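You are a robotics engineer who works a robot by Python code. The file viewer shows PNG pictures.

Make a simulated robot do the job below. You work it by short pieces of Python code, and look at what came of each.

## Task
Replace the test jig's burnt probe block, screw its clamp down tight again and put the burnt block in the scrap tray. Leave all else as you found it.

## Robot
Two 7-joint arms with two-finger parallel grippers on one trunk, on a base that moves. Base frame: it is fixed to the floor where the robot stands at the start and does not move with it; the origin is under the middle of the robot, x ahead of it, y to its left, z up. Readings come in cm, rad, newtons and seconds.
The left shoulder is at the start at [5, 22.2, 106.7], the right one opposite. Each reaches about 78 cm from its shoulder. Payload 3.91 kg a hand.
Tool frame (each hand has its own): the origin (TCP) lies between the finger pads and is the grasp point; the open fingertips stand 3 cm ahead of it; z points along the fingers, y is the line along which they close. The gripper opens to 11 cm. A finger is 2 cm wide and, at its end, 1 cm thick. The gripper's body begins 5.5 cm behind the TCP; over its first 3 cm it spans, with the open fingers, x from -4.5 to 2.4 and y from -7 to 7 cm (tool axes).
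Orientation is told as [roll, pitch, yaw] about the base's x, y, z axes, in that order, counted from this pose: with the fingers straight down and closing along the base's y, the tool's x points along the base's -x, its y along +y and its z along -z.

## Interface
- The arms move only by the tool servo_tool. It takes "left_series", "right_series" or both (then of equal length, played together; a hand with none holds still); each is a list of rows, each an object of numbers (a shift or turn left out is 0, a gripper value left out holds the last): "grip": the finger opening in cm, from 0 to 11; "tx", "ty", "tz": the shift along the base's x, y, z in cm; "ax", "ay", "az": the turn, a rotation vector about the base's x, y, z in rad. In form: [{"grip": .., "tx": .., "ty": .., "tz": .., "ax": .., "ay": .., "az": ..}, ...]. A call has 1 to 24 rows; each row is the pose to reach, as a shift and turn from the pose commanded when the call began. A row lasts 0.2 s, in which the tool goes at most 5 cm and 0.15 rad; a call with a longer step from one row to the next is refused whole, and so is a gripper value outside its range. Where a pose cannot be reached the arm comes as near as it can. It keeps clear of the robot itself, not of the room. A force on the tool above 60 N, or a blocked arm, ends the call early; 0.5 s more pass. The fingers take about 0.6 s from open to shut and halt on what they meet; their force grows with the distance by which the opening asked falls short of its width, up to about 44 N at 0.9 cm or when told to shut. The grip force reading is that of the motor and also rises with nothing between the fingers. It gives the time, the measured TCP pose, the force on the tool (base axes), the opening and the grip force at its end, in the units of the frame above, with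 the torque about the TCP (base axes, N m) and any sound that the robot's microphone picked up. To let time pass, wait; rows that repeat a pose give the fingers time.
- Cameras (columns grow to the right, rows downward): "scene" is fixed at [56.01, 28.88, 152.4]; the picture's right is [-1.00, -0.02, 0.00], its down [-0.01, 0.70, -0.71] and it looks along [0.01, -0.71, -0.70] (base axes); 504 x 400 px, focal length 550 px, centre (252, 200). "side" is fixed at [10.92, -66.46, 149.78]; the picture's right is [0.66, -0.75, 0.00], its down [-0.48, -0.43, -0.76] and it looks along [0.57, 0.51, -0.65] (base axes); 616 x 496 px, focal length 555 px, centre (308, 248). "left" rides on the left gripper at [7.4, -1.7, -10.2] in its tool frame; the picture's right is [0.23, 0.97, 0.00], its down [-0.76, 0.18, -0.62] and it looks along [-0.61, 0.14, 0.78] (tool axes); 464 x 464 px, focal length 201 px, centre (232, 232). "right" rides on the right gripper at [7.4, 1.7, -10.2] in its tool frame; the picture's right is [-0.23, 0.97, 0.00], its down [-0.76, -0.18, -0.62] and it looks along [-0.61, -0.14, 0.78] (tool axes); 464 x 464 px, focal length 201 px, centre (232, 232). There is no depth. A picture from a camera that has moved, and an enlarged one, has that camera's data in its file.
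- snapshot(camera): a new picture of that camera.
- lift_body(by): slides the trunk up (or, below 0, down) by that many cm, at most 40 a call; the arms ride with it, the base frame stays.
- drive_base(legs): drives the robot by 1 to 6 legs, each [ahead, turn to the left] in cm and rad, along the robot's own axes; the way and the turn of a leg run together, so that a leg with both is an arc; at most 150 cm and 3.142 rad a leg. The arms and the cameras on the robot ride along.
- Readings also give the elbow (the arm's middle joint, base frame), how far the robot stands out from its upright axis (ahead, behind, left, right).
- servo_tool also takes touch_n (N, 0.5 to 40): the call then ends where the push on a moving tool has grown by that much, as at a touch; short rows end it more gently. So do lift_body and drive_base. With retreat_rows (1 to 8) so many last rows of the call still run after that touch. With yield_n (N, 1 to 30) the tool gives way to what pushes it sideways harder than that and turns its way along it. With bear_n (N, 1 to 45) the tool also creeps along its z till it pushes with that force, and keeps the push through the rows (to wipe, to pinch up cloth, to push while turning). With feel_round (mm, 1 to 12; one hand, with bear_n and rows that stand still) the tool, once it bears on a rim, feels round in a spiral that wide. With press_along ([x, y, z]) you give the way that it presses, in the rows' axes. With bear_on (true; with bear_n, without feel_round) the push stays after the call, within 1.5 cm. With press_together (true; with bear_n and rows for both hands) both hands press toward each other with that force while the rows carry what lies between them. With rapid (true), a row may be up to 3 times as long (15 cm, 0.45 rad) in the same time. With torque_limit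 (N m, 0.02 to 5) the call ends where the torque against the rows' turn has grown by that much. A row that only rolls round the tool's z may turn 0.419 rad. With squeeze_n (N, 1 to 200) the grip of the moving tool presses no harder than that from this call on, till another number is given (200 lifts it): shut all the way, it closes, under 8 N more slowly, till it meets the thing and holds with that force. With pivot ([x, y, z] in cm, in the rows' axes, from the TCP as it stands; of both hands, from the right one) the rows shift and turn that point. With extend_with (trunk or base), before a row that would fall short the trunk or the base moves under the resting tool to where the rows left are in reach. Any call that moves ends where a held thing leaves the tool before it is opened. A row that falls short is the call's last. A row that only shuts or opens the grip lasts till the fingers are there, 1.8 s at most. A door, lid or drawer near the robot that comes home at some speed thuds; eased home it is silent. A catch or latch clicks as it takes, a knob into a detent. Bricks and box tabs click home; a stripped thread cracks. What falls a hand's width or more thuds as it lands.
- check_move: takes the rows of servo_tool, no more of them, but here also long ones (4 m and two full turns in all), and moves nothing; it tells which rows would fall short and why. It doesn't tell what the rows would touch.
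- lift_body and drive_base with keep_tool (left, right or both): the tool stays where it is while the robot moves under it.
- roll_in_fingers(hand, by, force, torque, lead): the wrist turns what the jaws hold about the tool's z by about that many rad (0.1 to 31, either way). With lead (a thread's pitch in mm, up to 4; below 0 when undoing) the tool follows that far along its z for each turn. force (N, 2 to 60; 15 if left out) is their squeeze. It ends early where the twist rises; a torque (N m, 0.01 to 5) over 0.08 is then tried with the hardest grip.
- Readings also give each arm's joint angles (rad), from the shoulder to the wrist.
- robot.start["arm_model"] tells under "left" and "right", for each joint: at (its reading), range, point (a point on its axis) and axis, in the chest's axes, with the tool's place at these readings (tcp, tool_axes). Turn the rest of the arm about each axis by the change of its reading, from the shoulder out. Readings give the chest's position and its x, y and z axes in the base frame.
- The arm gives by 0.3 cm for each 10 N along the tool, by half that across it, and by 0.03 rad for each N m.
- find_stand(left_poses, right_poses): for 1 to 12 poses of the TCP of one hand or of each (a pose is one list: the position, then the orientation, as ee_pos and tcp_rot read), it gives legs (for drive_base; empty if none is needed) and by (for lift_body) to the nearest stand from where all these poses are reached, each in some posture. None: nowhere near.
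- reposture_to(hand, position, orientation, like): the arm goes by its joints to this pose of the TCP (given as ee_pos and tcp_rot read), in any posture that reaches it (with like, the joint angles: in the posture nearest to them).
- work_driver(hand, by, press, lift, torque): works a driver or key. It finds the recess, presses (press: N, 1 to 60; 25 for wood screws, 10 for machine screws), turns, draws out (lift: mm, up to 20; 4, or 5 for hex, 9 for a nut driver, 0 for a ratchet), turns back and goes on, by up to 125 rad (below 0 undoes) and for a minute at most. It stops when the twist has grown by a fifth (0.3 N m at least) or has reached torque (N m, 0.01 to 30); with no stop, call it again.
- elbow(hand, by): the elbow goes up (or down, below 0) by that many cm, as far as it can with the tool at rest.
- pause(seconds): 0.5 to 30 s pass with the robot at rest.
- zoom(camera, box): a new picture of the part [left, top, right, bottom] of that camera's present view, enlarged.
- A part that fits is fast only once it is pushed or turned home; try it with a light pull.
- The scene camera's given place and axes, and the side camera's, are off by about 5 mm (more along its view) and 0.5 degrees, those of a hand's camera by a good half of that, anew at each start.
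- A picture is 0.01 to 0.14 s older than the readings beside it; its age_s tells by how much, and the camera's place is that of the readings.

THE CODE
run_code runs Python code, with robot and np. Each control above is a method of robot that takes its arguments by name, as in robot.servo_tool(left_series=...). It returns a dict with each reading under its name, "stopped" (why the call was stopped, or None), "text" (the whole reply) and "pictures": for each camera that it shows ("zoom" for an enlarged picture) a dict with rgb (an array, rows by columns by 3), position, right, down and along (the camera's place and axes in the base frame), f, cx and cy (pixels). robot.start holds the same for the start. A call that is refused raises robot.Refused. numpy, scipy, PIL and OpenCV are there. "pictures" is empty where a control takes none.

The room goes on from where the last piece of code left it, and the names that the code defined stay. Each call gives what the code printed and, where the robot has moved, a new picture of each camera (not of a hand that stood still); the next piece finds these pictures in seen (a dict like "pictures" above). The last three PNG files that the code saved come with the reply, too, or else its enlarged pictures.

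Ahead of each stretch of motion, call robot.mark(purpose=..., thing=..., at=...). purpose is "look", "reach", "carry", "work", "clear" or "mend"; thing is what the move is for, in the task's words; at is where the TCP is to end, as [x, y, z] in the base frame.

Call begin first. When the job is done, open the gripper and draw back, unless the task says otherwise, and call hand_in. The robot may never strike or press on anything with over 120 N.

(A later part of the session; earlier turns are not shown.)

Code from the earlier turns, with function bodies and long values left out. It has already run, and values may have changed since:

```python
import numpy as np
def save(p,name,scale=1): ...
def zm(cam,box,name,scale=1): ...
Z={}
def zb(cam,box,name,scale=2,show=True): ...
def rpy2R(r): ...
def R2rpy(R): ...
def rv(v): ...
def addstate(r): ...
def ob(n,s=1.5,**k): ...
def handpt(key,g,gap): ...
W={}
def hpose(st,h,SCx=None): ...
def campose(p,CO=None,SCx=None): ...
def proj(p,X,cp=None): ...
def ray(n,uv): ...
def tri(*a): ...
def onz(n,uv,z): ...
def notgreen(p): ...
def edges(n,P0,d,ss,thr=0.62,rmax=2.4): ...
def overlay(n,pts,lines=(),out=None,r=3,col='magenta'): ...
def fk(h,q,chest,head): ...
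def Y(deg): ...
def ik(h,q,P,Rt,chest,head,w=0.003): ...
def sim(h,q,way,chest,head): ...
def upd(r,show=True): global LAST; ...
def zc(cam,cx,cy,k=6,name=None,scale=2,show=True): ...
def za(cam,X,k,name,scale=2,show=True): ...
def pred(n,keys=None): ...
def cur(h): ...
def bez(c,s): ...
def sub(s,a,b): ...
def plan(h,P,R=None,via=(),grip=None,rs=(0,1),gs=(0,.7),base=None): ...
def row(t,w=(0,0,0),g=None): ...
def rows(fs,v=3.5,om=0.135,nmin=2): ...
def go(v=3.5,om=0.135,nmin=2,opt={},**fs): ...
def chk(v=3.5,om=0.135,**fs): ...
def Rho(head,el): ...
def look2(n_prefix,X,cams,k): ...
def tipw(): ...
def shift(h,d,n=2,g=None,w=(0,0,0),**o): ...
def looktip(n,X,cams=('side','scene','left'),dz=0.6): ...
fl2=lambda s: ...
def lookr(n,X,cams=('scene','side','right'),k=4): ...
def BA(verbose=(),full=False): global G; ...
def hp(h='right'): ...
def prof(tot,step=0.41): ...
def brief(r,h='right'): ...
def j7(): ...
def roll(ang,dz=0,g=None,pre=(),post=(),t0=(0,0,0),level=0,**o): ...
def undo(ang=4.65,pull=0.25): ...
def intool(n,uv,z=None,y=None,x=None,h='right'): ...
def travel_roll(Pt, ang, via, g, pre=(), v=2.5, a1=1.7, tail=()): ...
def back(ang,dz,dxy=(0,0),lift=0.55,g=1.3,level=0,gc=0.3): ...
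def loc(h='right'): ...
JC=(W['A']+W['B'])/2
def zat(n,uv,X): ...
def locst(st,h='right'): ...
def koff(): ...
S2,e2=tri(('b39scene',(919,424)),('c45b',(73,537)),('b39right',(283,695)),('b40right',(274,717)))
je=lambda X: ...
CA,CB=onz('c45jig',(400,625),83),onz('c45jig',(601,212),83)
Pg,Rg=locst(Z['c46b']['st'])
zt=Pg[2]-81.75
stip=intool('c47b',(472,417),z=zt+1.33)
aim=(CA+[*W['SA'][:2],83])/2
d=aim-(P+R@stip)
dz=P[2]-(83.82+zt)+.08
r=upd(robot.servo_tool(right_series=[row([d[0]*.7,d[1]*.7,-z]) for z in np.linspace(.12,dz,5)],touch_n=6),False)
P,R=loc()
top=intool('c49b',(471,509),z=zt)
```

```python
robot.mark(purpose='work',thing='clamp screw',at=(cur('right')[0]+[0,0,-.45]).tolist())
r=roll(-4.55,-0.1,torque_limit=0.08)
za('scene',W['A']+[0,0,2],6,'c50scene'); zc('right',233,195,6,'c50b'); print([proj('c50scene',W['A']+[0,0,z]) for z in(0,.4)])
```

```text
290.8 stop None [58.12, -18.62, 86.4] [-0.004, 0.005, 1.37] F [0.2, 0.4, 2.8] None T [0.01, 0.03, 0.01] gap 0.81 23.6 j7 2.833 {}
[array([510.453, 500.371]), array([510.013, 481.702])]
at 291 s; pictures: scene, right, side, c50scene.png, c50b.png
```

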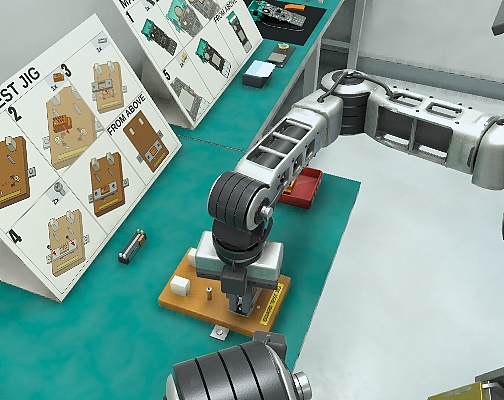

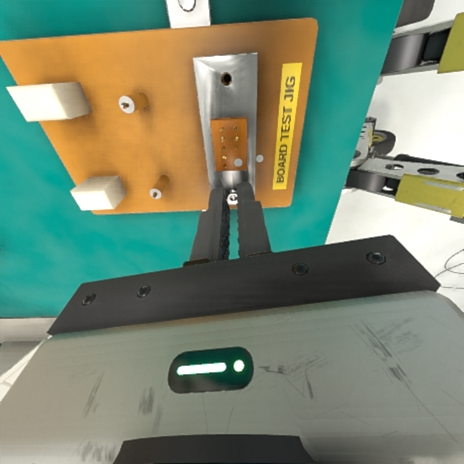

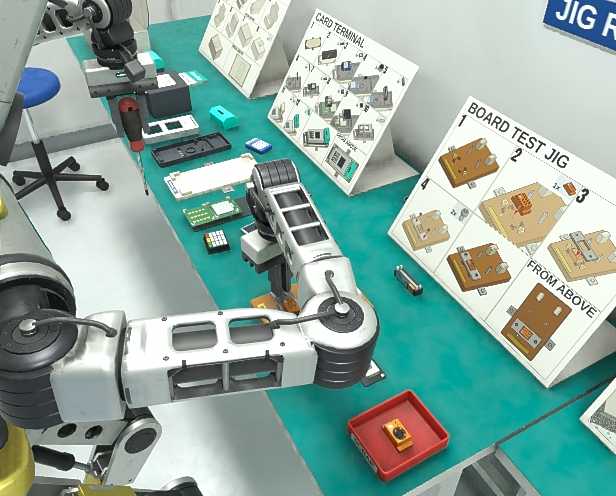

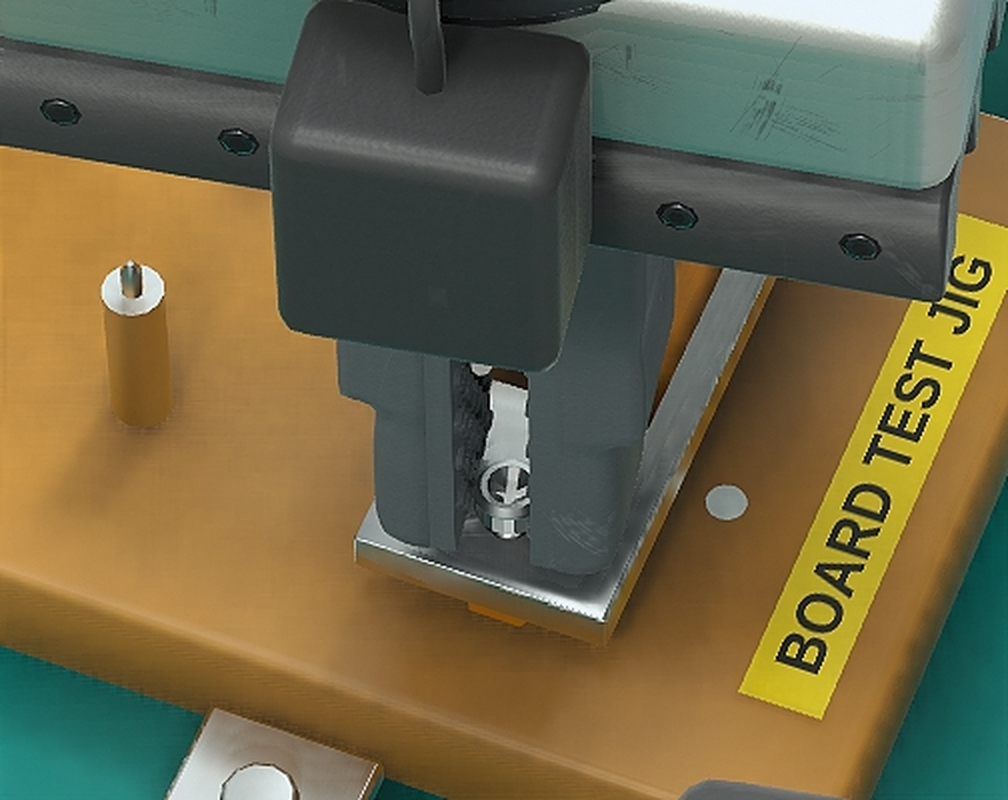

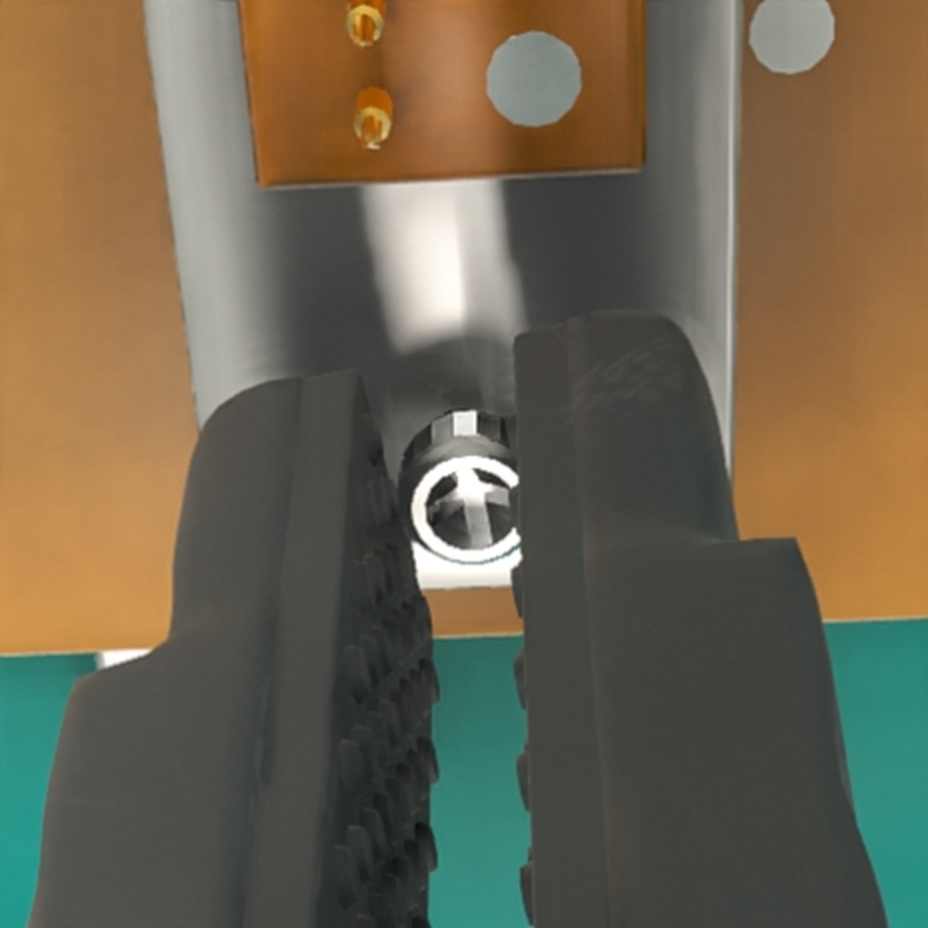

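```python
for i in range(3):
    r=back(j7()+1.74,[0.03,0,0][i],lift=0.55,level=0.5 if i==0 else 0)
    if r['stopped'] or not 0.7<r['right_finger_gap']<0.95: break
    r=roll(-4.58,-0.062,torque_limit=0.08)
    if r['stopped'] or np.linalg.norm(r['right_wrist_force'])>8: break
za('scene',W['A']+[0,0,2],6,'c51scene'); zc('right',233,195,6,'c51b')
```

```text
295.5 stop None [58.16, -18.5, 86.41] [0.001, -0.001, -0.333] F [0.2, -0.6, 1.7] None T [-0.03, 0.06, -0.01] gap 0.74 34.6 j7 -1.749 {}
298.5 stop None [58.18, -18.59, 86.28] [0.003, 0.002, 1.371] F [-2.0, -0.6, 1.9] None T [-0.01, 0.06, 0.0] gap 0.73 34.5 j7 2.826 {}
302.7 stop None [58.18, -18.6, 86.24] [0.001, -0.001, -0.345] F [-0.7, -0.4, 0.4] None T [0.0, 0.02, -0.01] gap 0.83 22.7 j7 -1.735 {}
305.7 stop None [58.23, -18.63, 86.3] [0.002, -0.005, 1.353] F [-0.3, 0.9, 0.2] None T [0.04, 0.02, 0.01] gap 0.83 22.4 j7 2.845 {}
310.2 stop None [58.28, -18.66, 86.25] [0.0, -0.001, -0.343] F [-0.3, 0.3, 0.1] None T [-0.02, -0.01, 0.02] gap 0.79 33.9 j7 -1.74 {}
313.2 stop None [58.06, -18.58, 86.09] [-0.001, -0.008, 1.359] F [-0.1, 2.6, -0.2] None T [0.06, 0.01, -0.02] gap 0.79 33.0 j7 2.834 {}
at 313 s; pictures: scene, right, side, c51scene.png, c51b.png
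```

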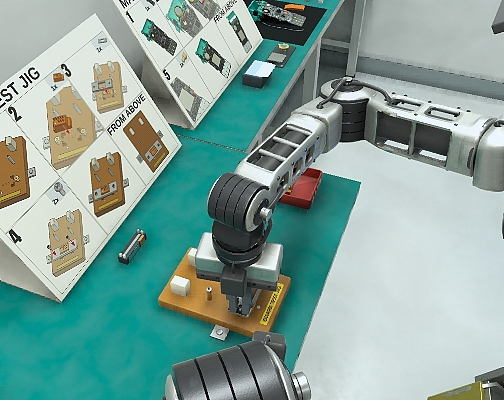

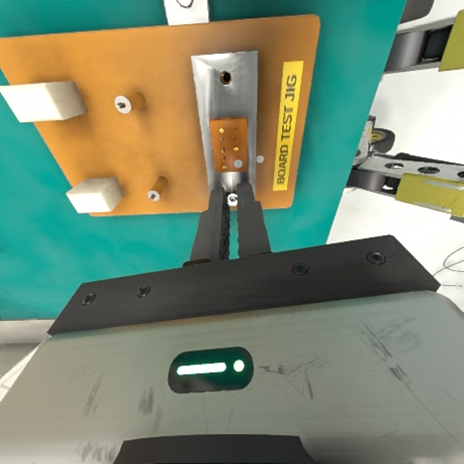

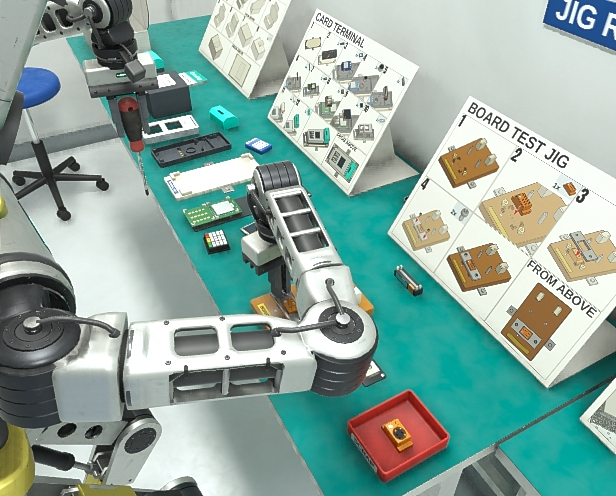

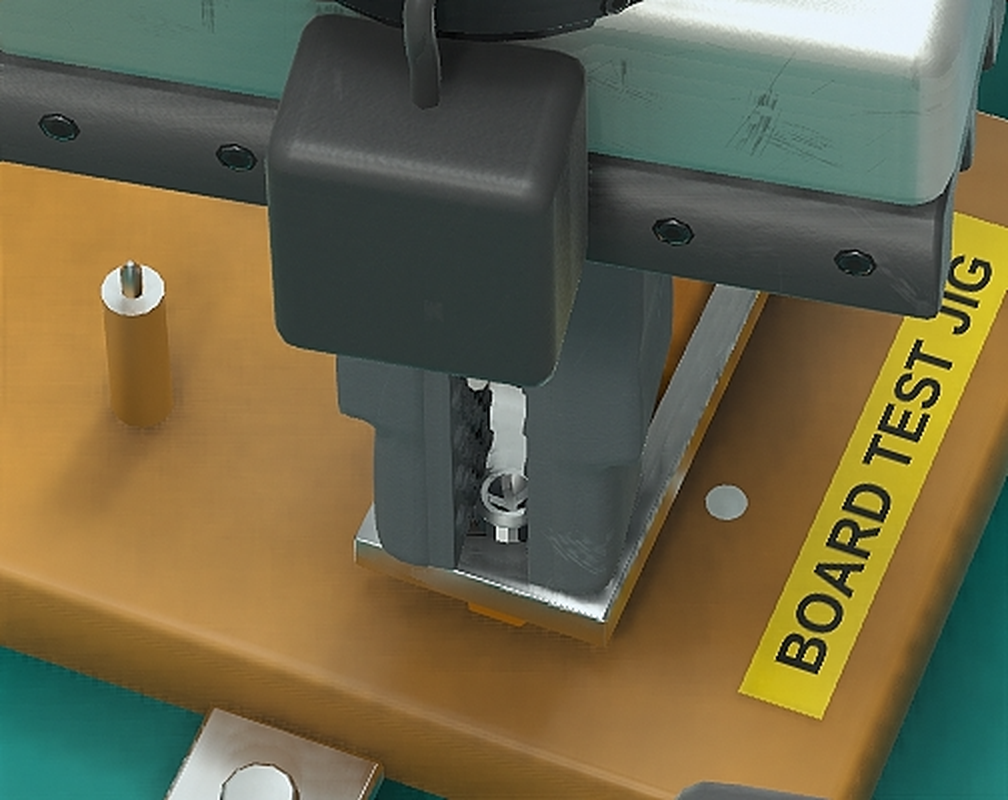

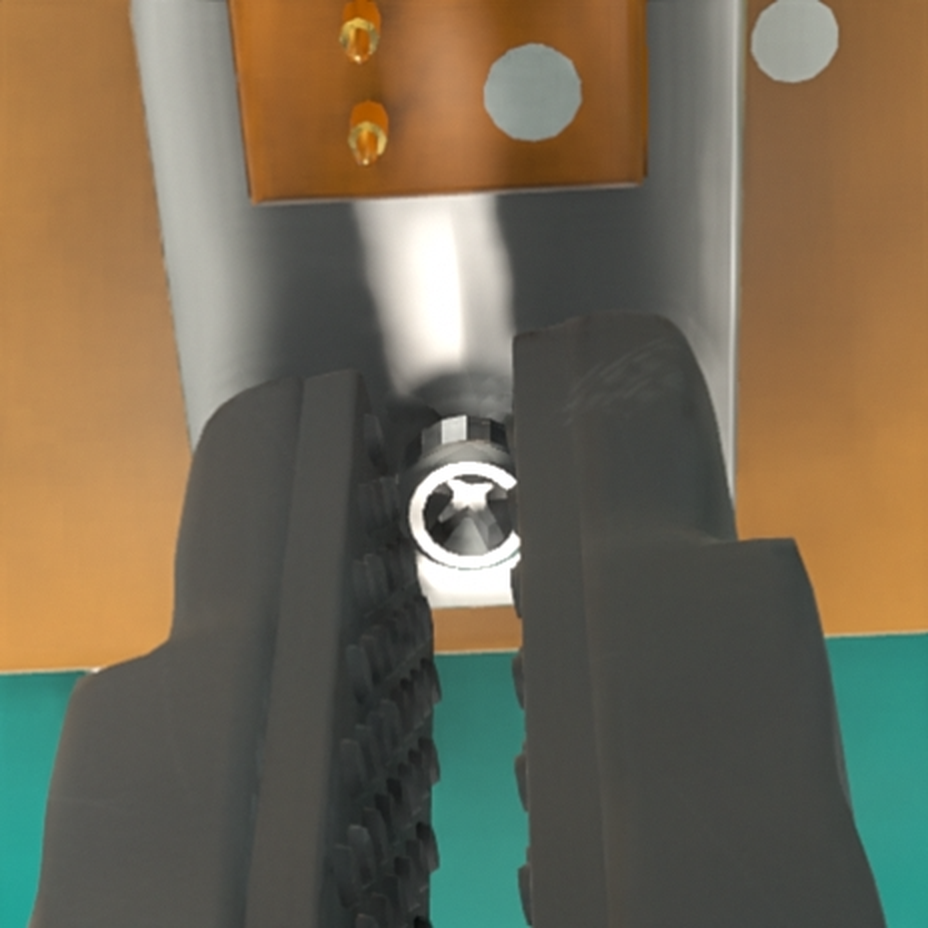

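```python
r=back(j7()+1.74,0,(0,.02),lift=0.55)
if not r['stopped'] and 0.7<r['right_finger_gap']<0.95: r=roll(-4.5,-0.055,torque_limit=0.06)
za('scene',W['A']+[0,0,2],6,'c52scene'); zc('right',232,120,3,'c52b')
```

```text
318.0 stop None [58.01, -18.6, 86.12] [0.004, -0.002, -0.346] F [0.0, 0.6, 0.3] None T [0.02, 0.02, -0.02] gap 0.79 25.7 j7 -1.733 {}
320.9 stop None [58.04, -18.63, 86.06] [-0.003, 0.003, 1.431] F [-0.6, -2.6, 0.0] None T [-0.07, 0.01, -0.02] gap 0.81 25.5 j7 2.766 {}
at 321 s; pictures: scene, right, side, c52scene.png, c52b.png
```

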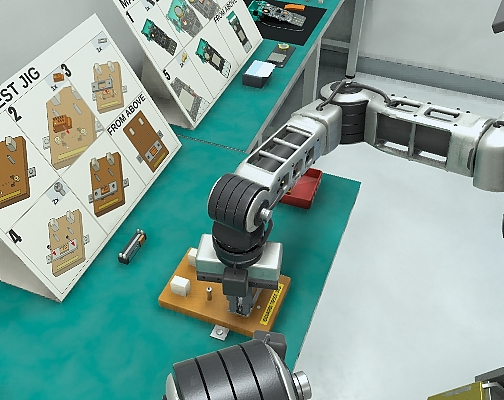

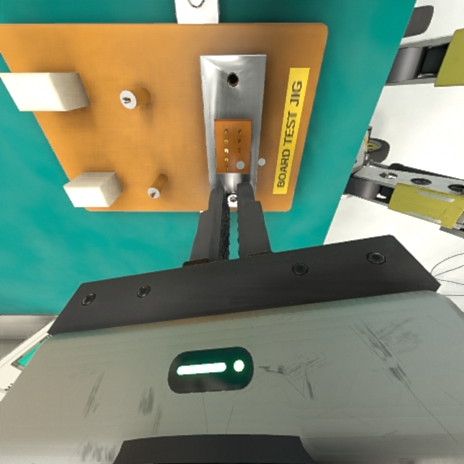

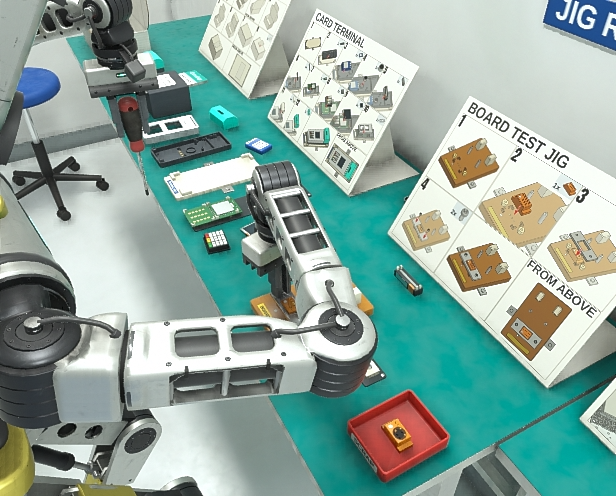

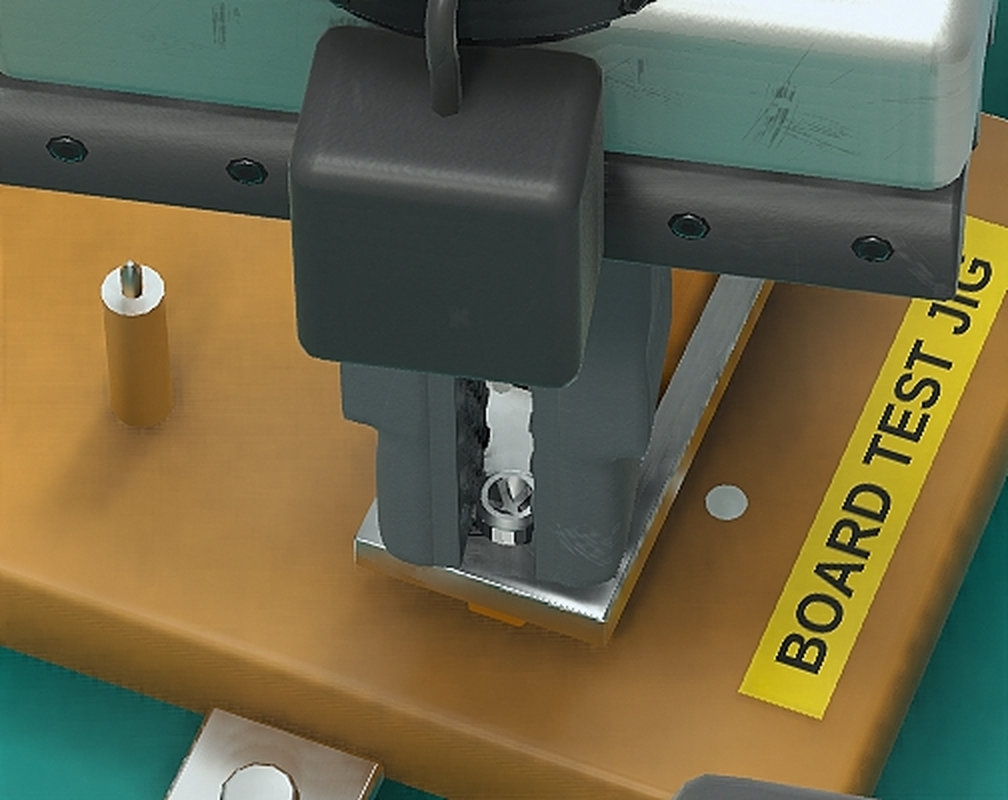

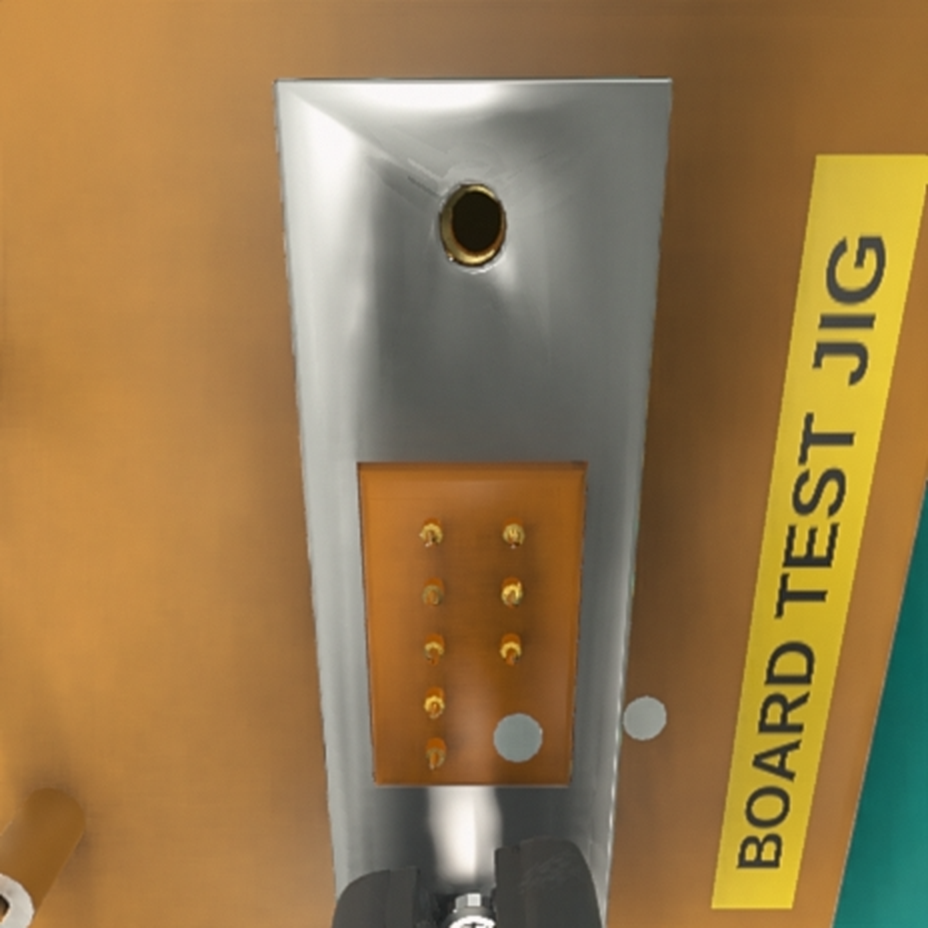

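```python
P=cur('right')[0]; Pt=np.array([S2[0],S2[1],85.3])
robot.mark(purpose='clear',thing='clamp screw',at=P.tolist())
brief(upd(robot.servo_tool(right_series=[row([0,0,0],g=1.5)]),False))
robot.mark(purpose='reach',thing='second clamp screw in the screw rest',at=[Pt[0],Pt[1],84.25])
travel_roll(Pt,np.radians(-20.5)-(1.431-2*np.pi),[P+[0,0,5],P+[0,0,4],Pt+[0,0,6]],1.5,v=3.4,a1=1.25)
za('scene',JC,6,'d53jig'); za('scene',W['H2']+[0,0,4],5,'d53scene'); zc('right',233,195,6,'d53b'); pred('d53b')
```

```text
321.5 stop None [58.07, -18.58, 86.08] [-0.001, -0.005, 1.432] F [-0.5, 0.5, -0.2] [-0.4, -0.69, 0.0] T [-0.01, 0.0, -0.01] gap 1.47 0.1 j7 2.763 {}
21
326.1 stop None [56.66, -38.28, 85.38] [0.007, 0.003, -0.353] F [0.3, 0.0, 0.4] None T [-0.01, -0.02, -0.03] gap 1.47 0.0 j7 -2.248 {}
d53b {'H1': (799, 328), 'H2': (439, 403), 'r_mf': (313, 588), 'r_mn': (214, 276), 'rv2': (260, 590), 'S2': (434, 444)}
at 326 s; pictures: scene, right, side, d53jig.png, d53scene.png, d53b.png
```

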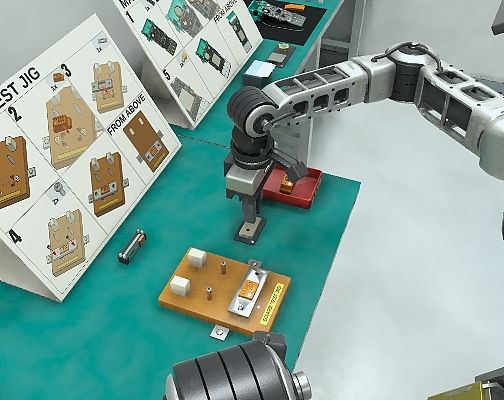

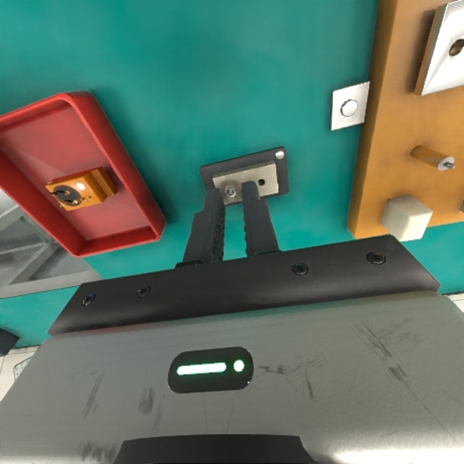

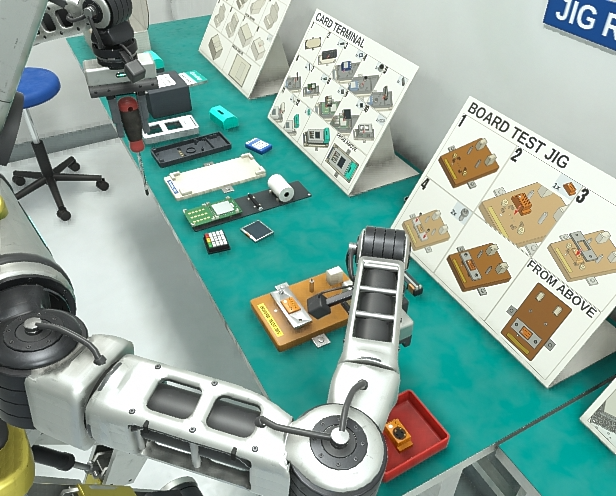

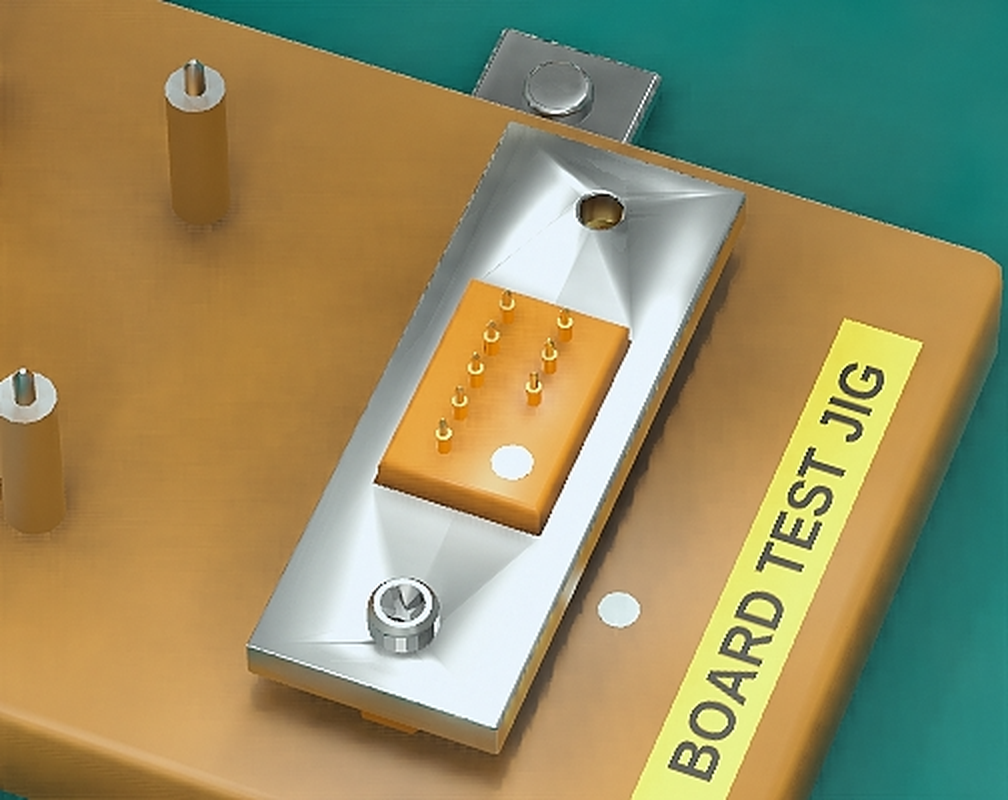

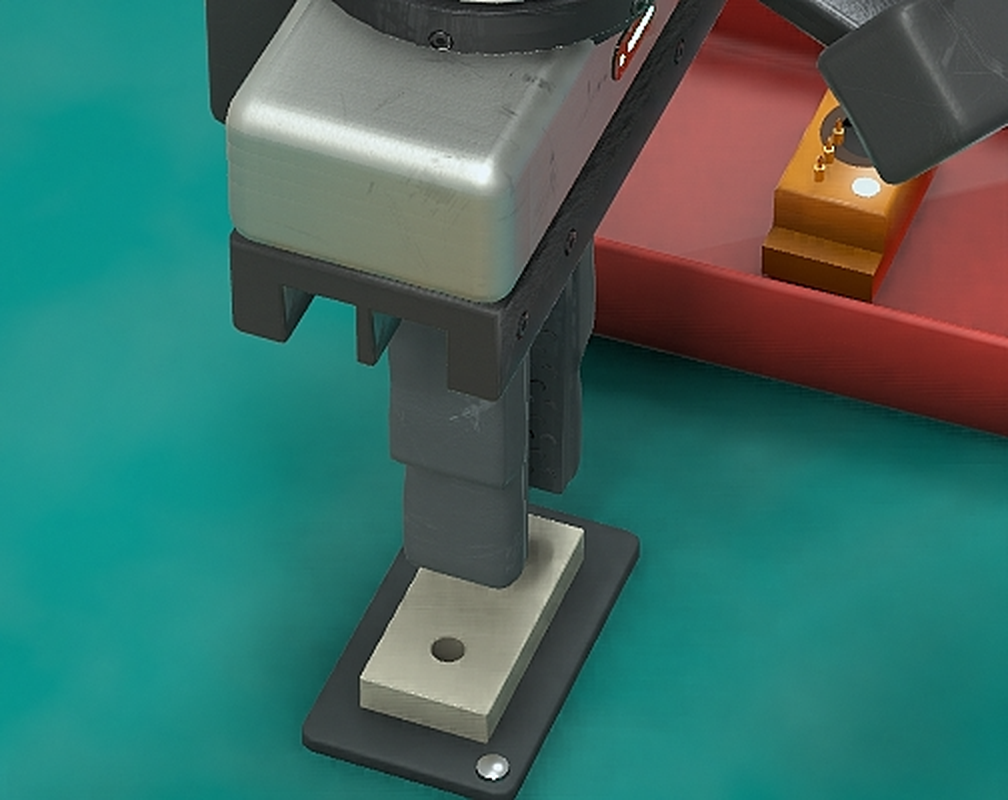

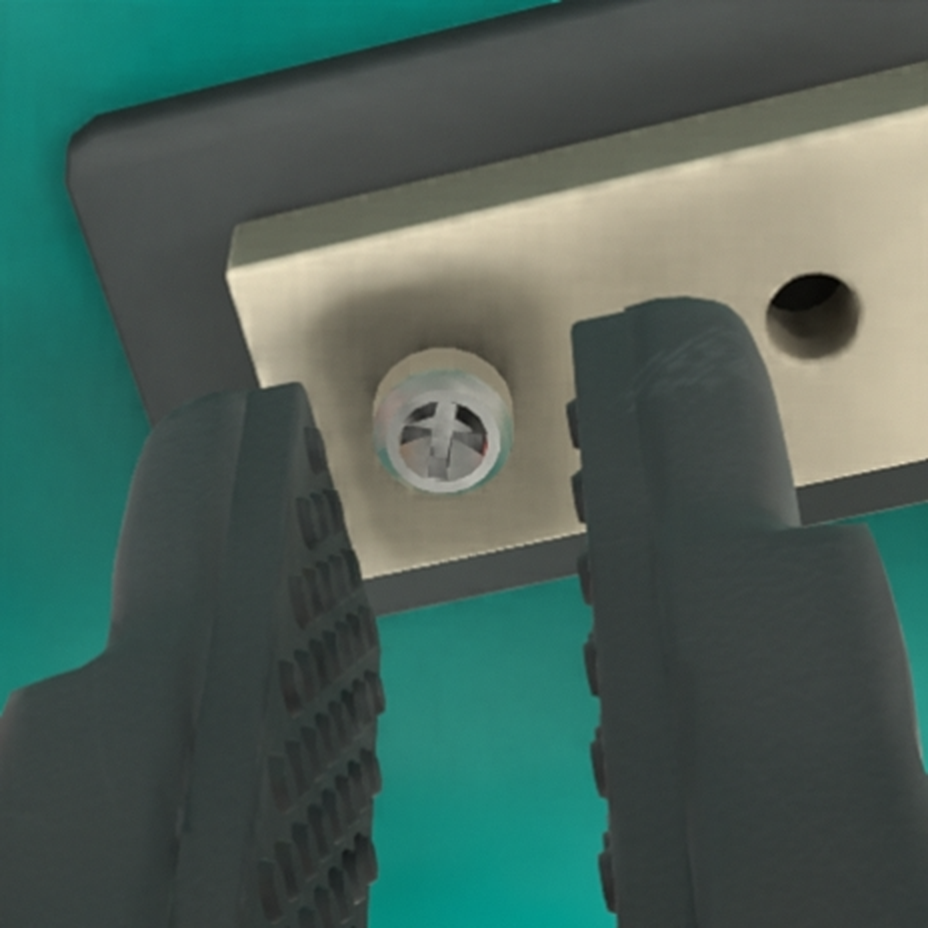

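```python
ob('d53b',2,H1=(813,317),r_mn=(226,270),S2=(443,440))
ob('d53scene',2,H_right_bo_pp=(522,325),H_right_bi_pp=(570,242),H_right_bi_pm=(679,50)); ob('d53scene',3,H_right_pad_pm=(562,493))
P,R=loc(); w=np.cross(R[:,2],[0,0,-1.])*.8
d=S2+[0,0,2.5]-P; print(d); assert np.hypot(*d[:2])<.4
r=upd(robot.servo_tool(right_series=[row([d[0],d[1],d[2]*s],w) for s in(.25,.65,1)]+[row(d,w,g=0.3)]),False); brief(r)
zc('right',233,195,6,'d54b')
if 0.7<r['right_finger_gap']<0.95:
    P=cur('right')[0]; Pt=np.array([W['SB'][0],W['SB'][1],83+3.9+.45])
    robot.mark(purpose='carry',thing='second clamp screw',at=(Pt-[0,0,1.0]).tolist())
    a=rows(dict(right=plan('right',Pt,Y(-18),via=[P+[0,0,5],P+[0,0,5],Pt+[0,-2,2],Pt+[0,0,2]])),v=3)
    a['right_series']=[row([0,0,.35])]+a['right_series']
    r=upd(robot.servo_tool(**a),False); brief(r)
    zc('right',233,195,6,'d55b'); zc('right',270,170,2.6,'d55right'); pred('d55right',['dotj','lab_pf','lab_pn','lab_mf','lab_mn','tabp','tabm','pinp'])
```

```text
loc [ 0.037 -0.106 -0.075] res 1.7 sd [0.011 0.013 0.027]
[-0.117 -0.096 -1.078]
327.9 stop None [56.67, -38.44, 84.31] [0.0, 0.002, -0.352] F [0.2, 0.2, 0.6] None T [-0.01, 0.02, 0.0] gap 0.8 26.5 j7 -2.246 {}
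330.1 stop None [55.59, -25.16, 87.29] [-0.001, -0.001, -0.316] F [-0.4, -0.5, 0.1] None T [0.0, -0.05, 0.02] gap 0.8 25.7 j7 -1.857 {}
d55right {'dotj': (583, 336), 'lab_pf': (778, 213), 'lab_pn': (790, 119), 'lab_mf': (204, 328), 'lab_mn': (186, 245), 'tabp': (903, 503), 'tabm': (112, 635), 'pinp': (691, 820)}
at 330 s; pictures: scene, right, side, d54b.png, d55b.png, d55right.png
```

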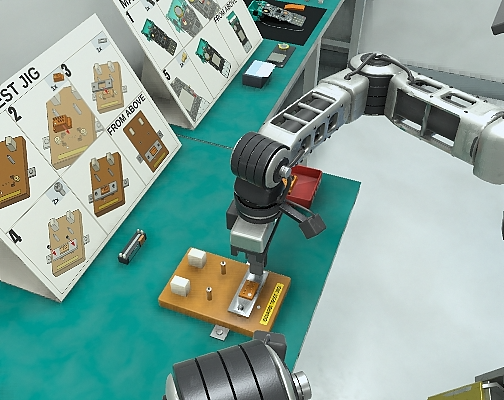

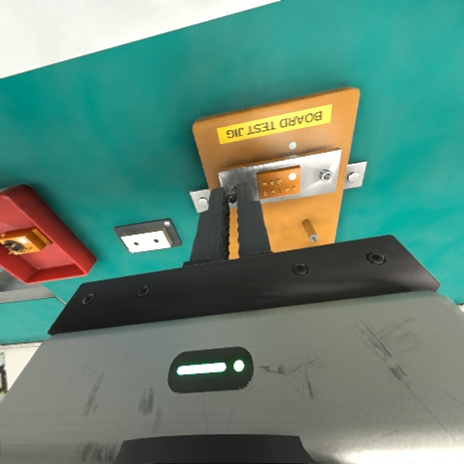

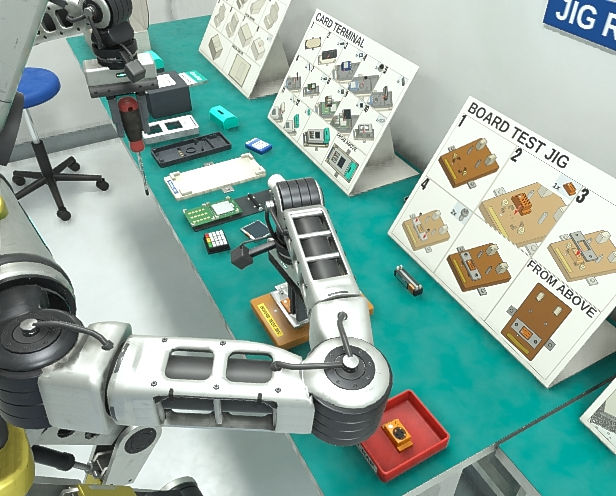

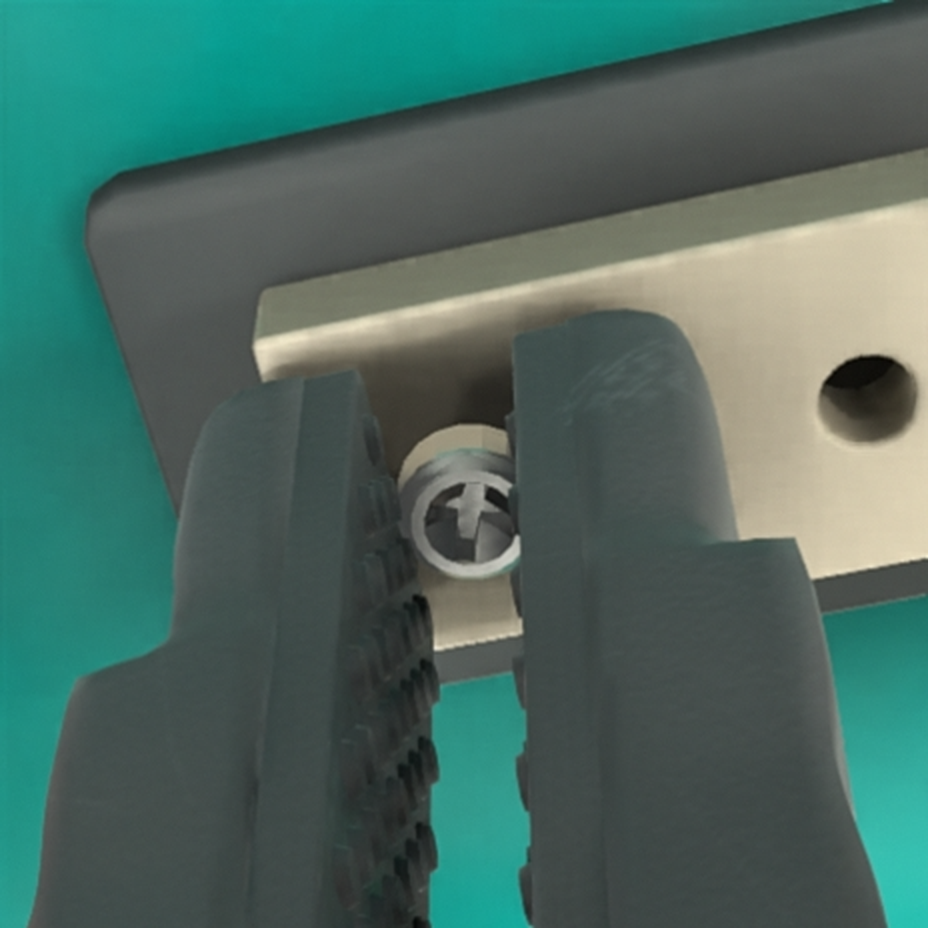

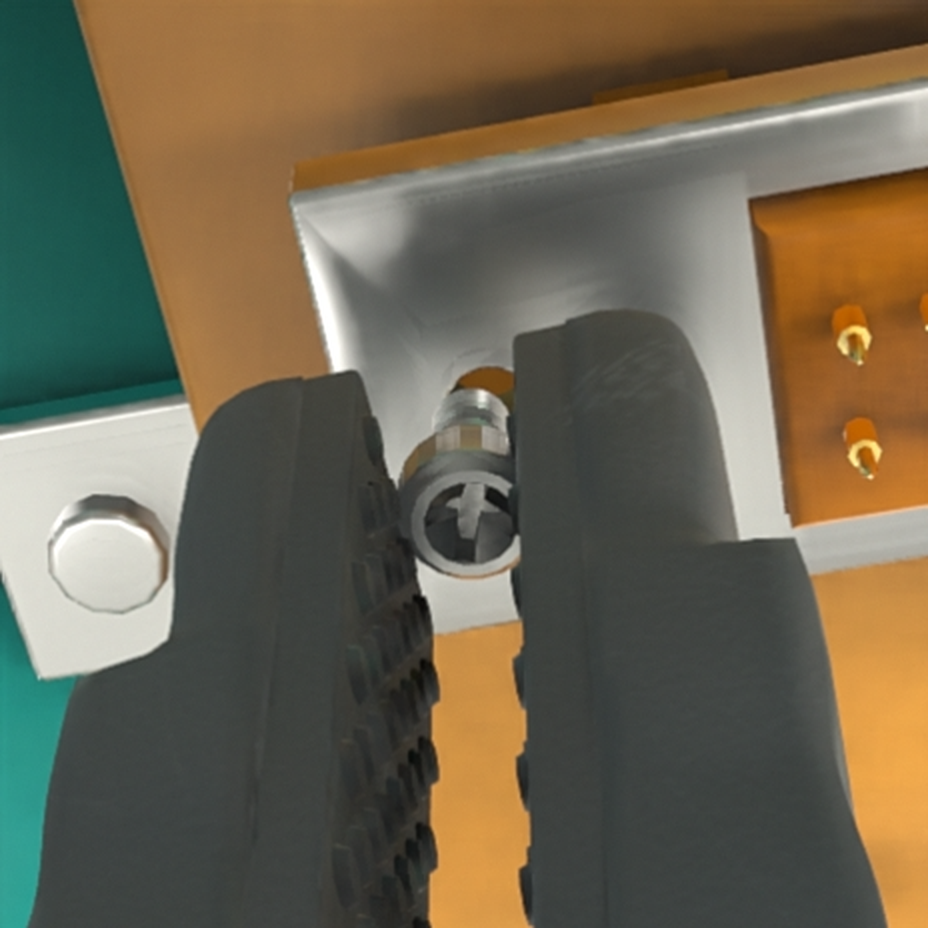

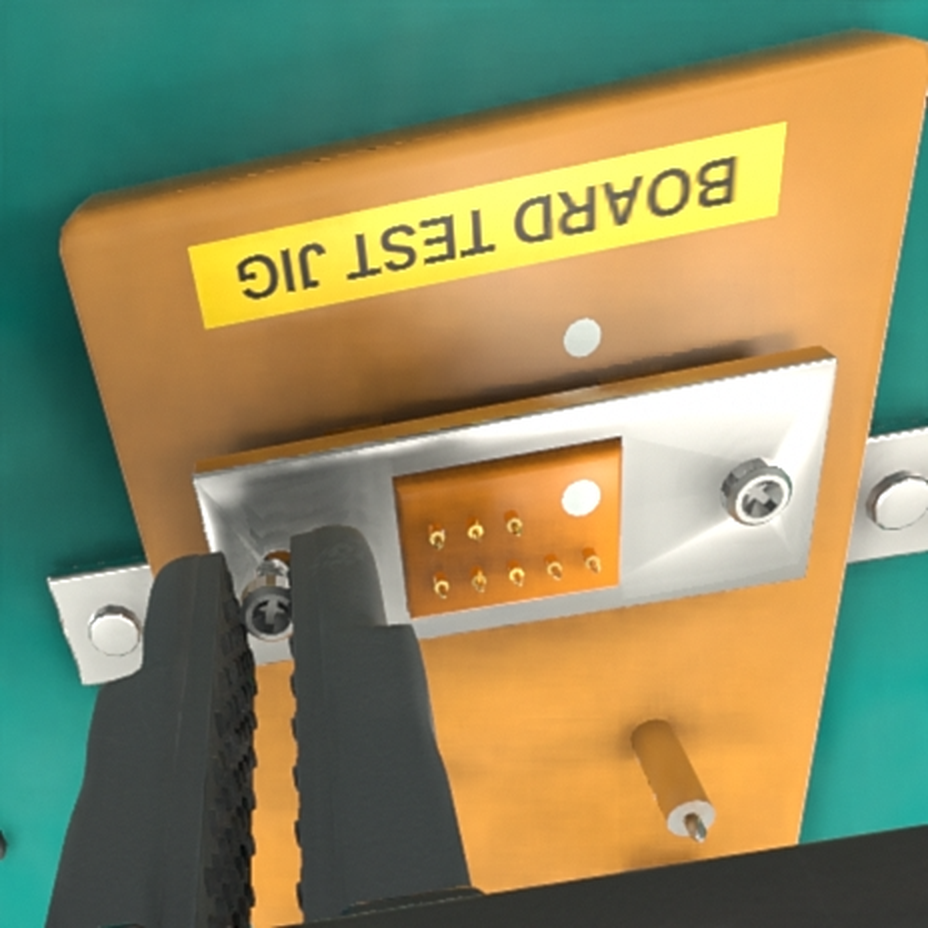

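```python
ob('d54b',2,H1=(868,399),r_mn=(252,345),S2=(470,524)); Pg,Rg=locst(Z['d54b']['st']); zt=Pg[2]-81.75
ob('d55right',1.5,dotj=(582,337),lab_pf=(777,215),lab_pn=(787,121),lab_mf=(205,329),lab_mn=(188,247),tabp=(901,503),tabm=(113,634),pinp=(691,819))
P,R=loc(); stip=intool('d55b',(470,424),z=zt+1.33); print(zt,stip,intool('d55b',(470,524),z=zt))
aim=(CB+[*W['SB'][:2],83])/2; d=aim-(P+R@stip); print(je(d)); assert np.hypot(*d[:2])<.4 and -.9<d[2]<-.2
r=upd(robot.servo_tool(right_series=[row([d[0]*.95,d[1]*.95,(d[2]+.17)*s]) for s in(.5,1)]),False); brief(r)
zc('right',233,195,6,'d56b'); zc('right',270,170,2.6,'d56right')
```

```text
loc [-0.123 -0.07  -0.019] res 4.2 sd [0.021 0.014 0.045]
loc [-0.034  0.005  0.065] res 0.8 sd [0.014 0.012 0.025]
2.5407621177772057 [-0.029 -0.01   3.871] [-0.011 -0.008  2.541]
[ 0.115  0.097 -0.484]
330.8 stop None [55.61, -25.02, 87.07] [-0.003, -0.001, -0.316] F [-0.3, -0.7, -0.4] None T [0.0, 0.0, -0.03] gap 0.8 25.8 j7 -1.859 {}
at 331 s; pictures: scene, right, side, d56b.png, d56right.png
```

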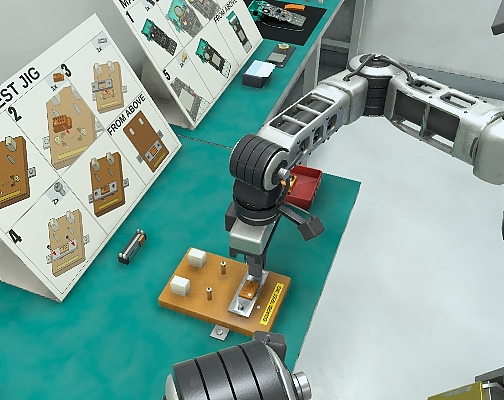

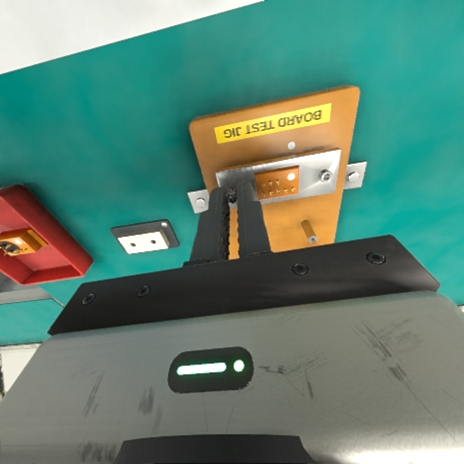

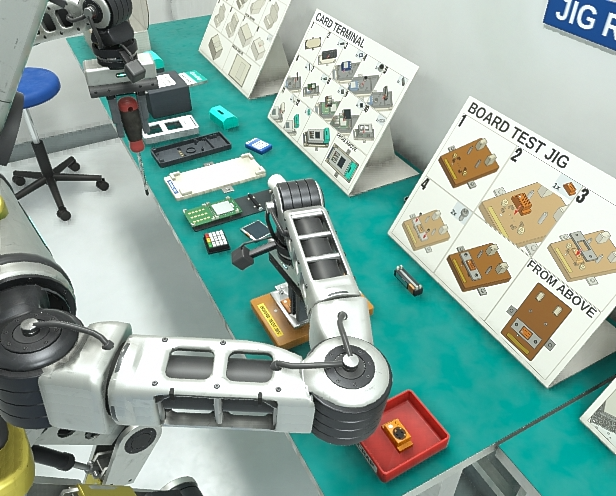

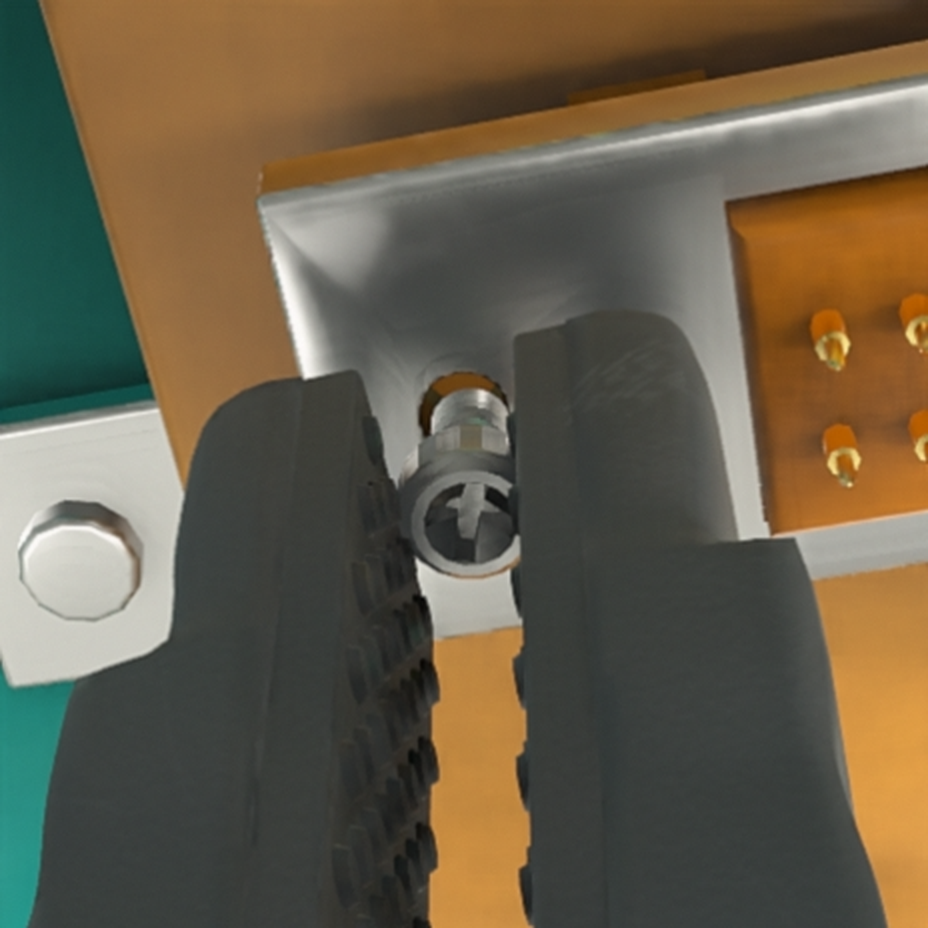

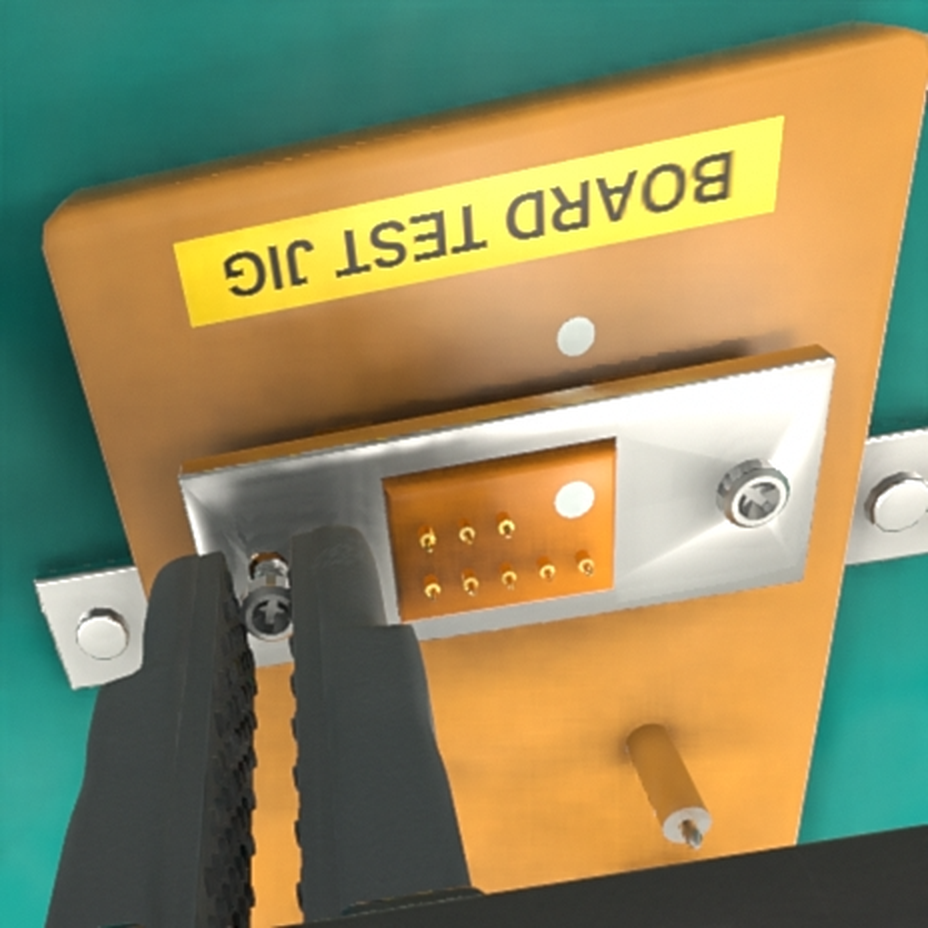

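```python
ob('d56right',1.5,dotj=(576,336),lab_pf=(774,212),lab_pn=(785,115),lab_mf=(191,327),lab_mn=(173,243),tabp=(900,505),tabm=(101,637),pinp=(686,826))
P,R=loc(); d=aim-(P+R@stip); print(je(d)); assert np.hypot(*d[:2])<.12
dz=P[2]-(83.82+zt)+.08; z0=cur('right')[0][2]
r=upd(robot.servo_tool(right_series=[row([d[0]*.9,d[1]*.9,-z]) for z in np.linspace(.08,dz,5)],touch_n=6),False); brief(r)
zc('right',233,195,6,'d57b')
if not r['stopped'] and r['right_wrist_force'][2]<5.5:
    robot.mark(purpose='work',thing='second clamp screw',at=(cur('right')[0]+[0,0,-.45]).tolist())
    r=roll(-4.6,-0.1,torque_limit=0.08)
za('scene',W['B'],6,'d58scene'); zc('right',233,195,6,'d58b'); print([proj('d58scene',W['B']+[0,0,z]) for z in(0,.4)])
```

```text
loc [ 0.123 -0.02   0.012] res 0.7 sd [0.014 0.011 0.024]
[-0.013 -0.065 -0.212]
332.1 stop None [55.71, -25.11, 86.26] [0.001, -0.001, -0.316] F [0.3, 1.2, 5.0] None T [0.02, 0.0, -0.01] gap 0.77 26.2 j7 -1.864 {}
335.1 stop None [55.7, -25.14, 86.25] [-0.002, -0.006, 1.372] F [-1.1, 1.5, 3.9] None T [0.05, 0.04, 0.0] gap 0.79 26.3 j7 2.717 {}
[array([507.803, 398.409]), array([508.036, 379.413])]
at 335 s; pictures: scene, right, side, d57b.png, d58scene.png, d58b.png
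```

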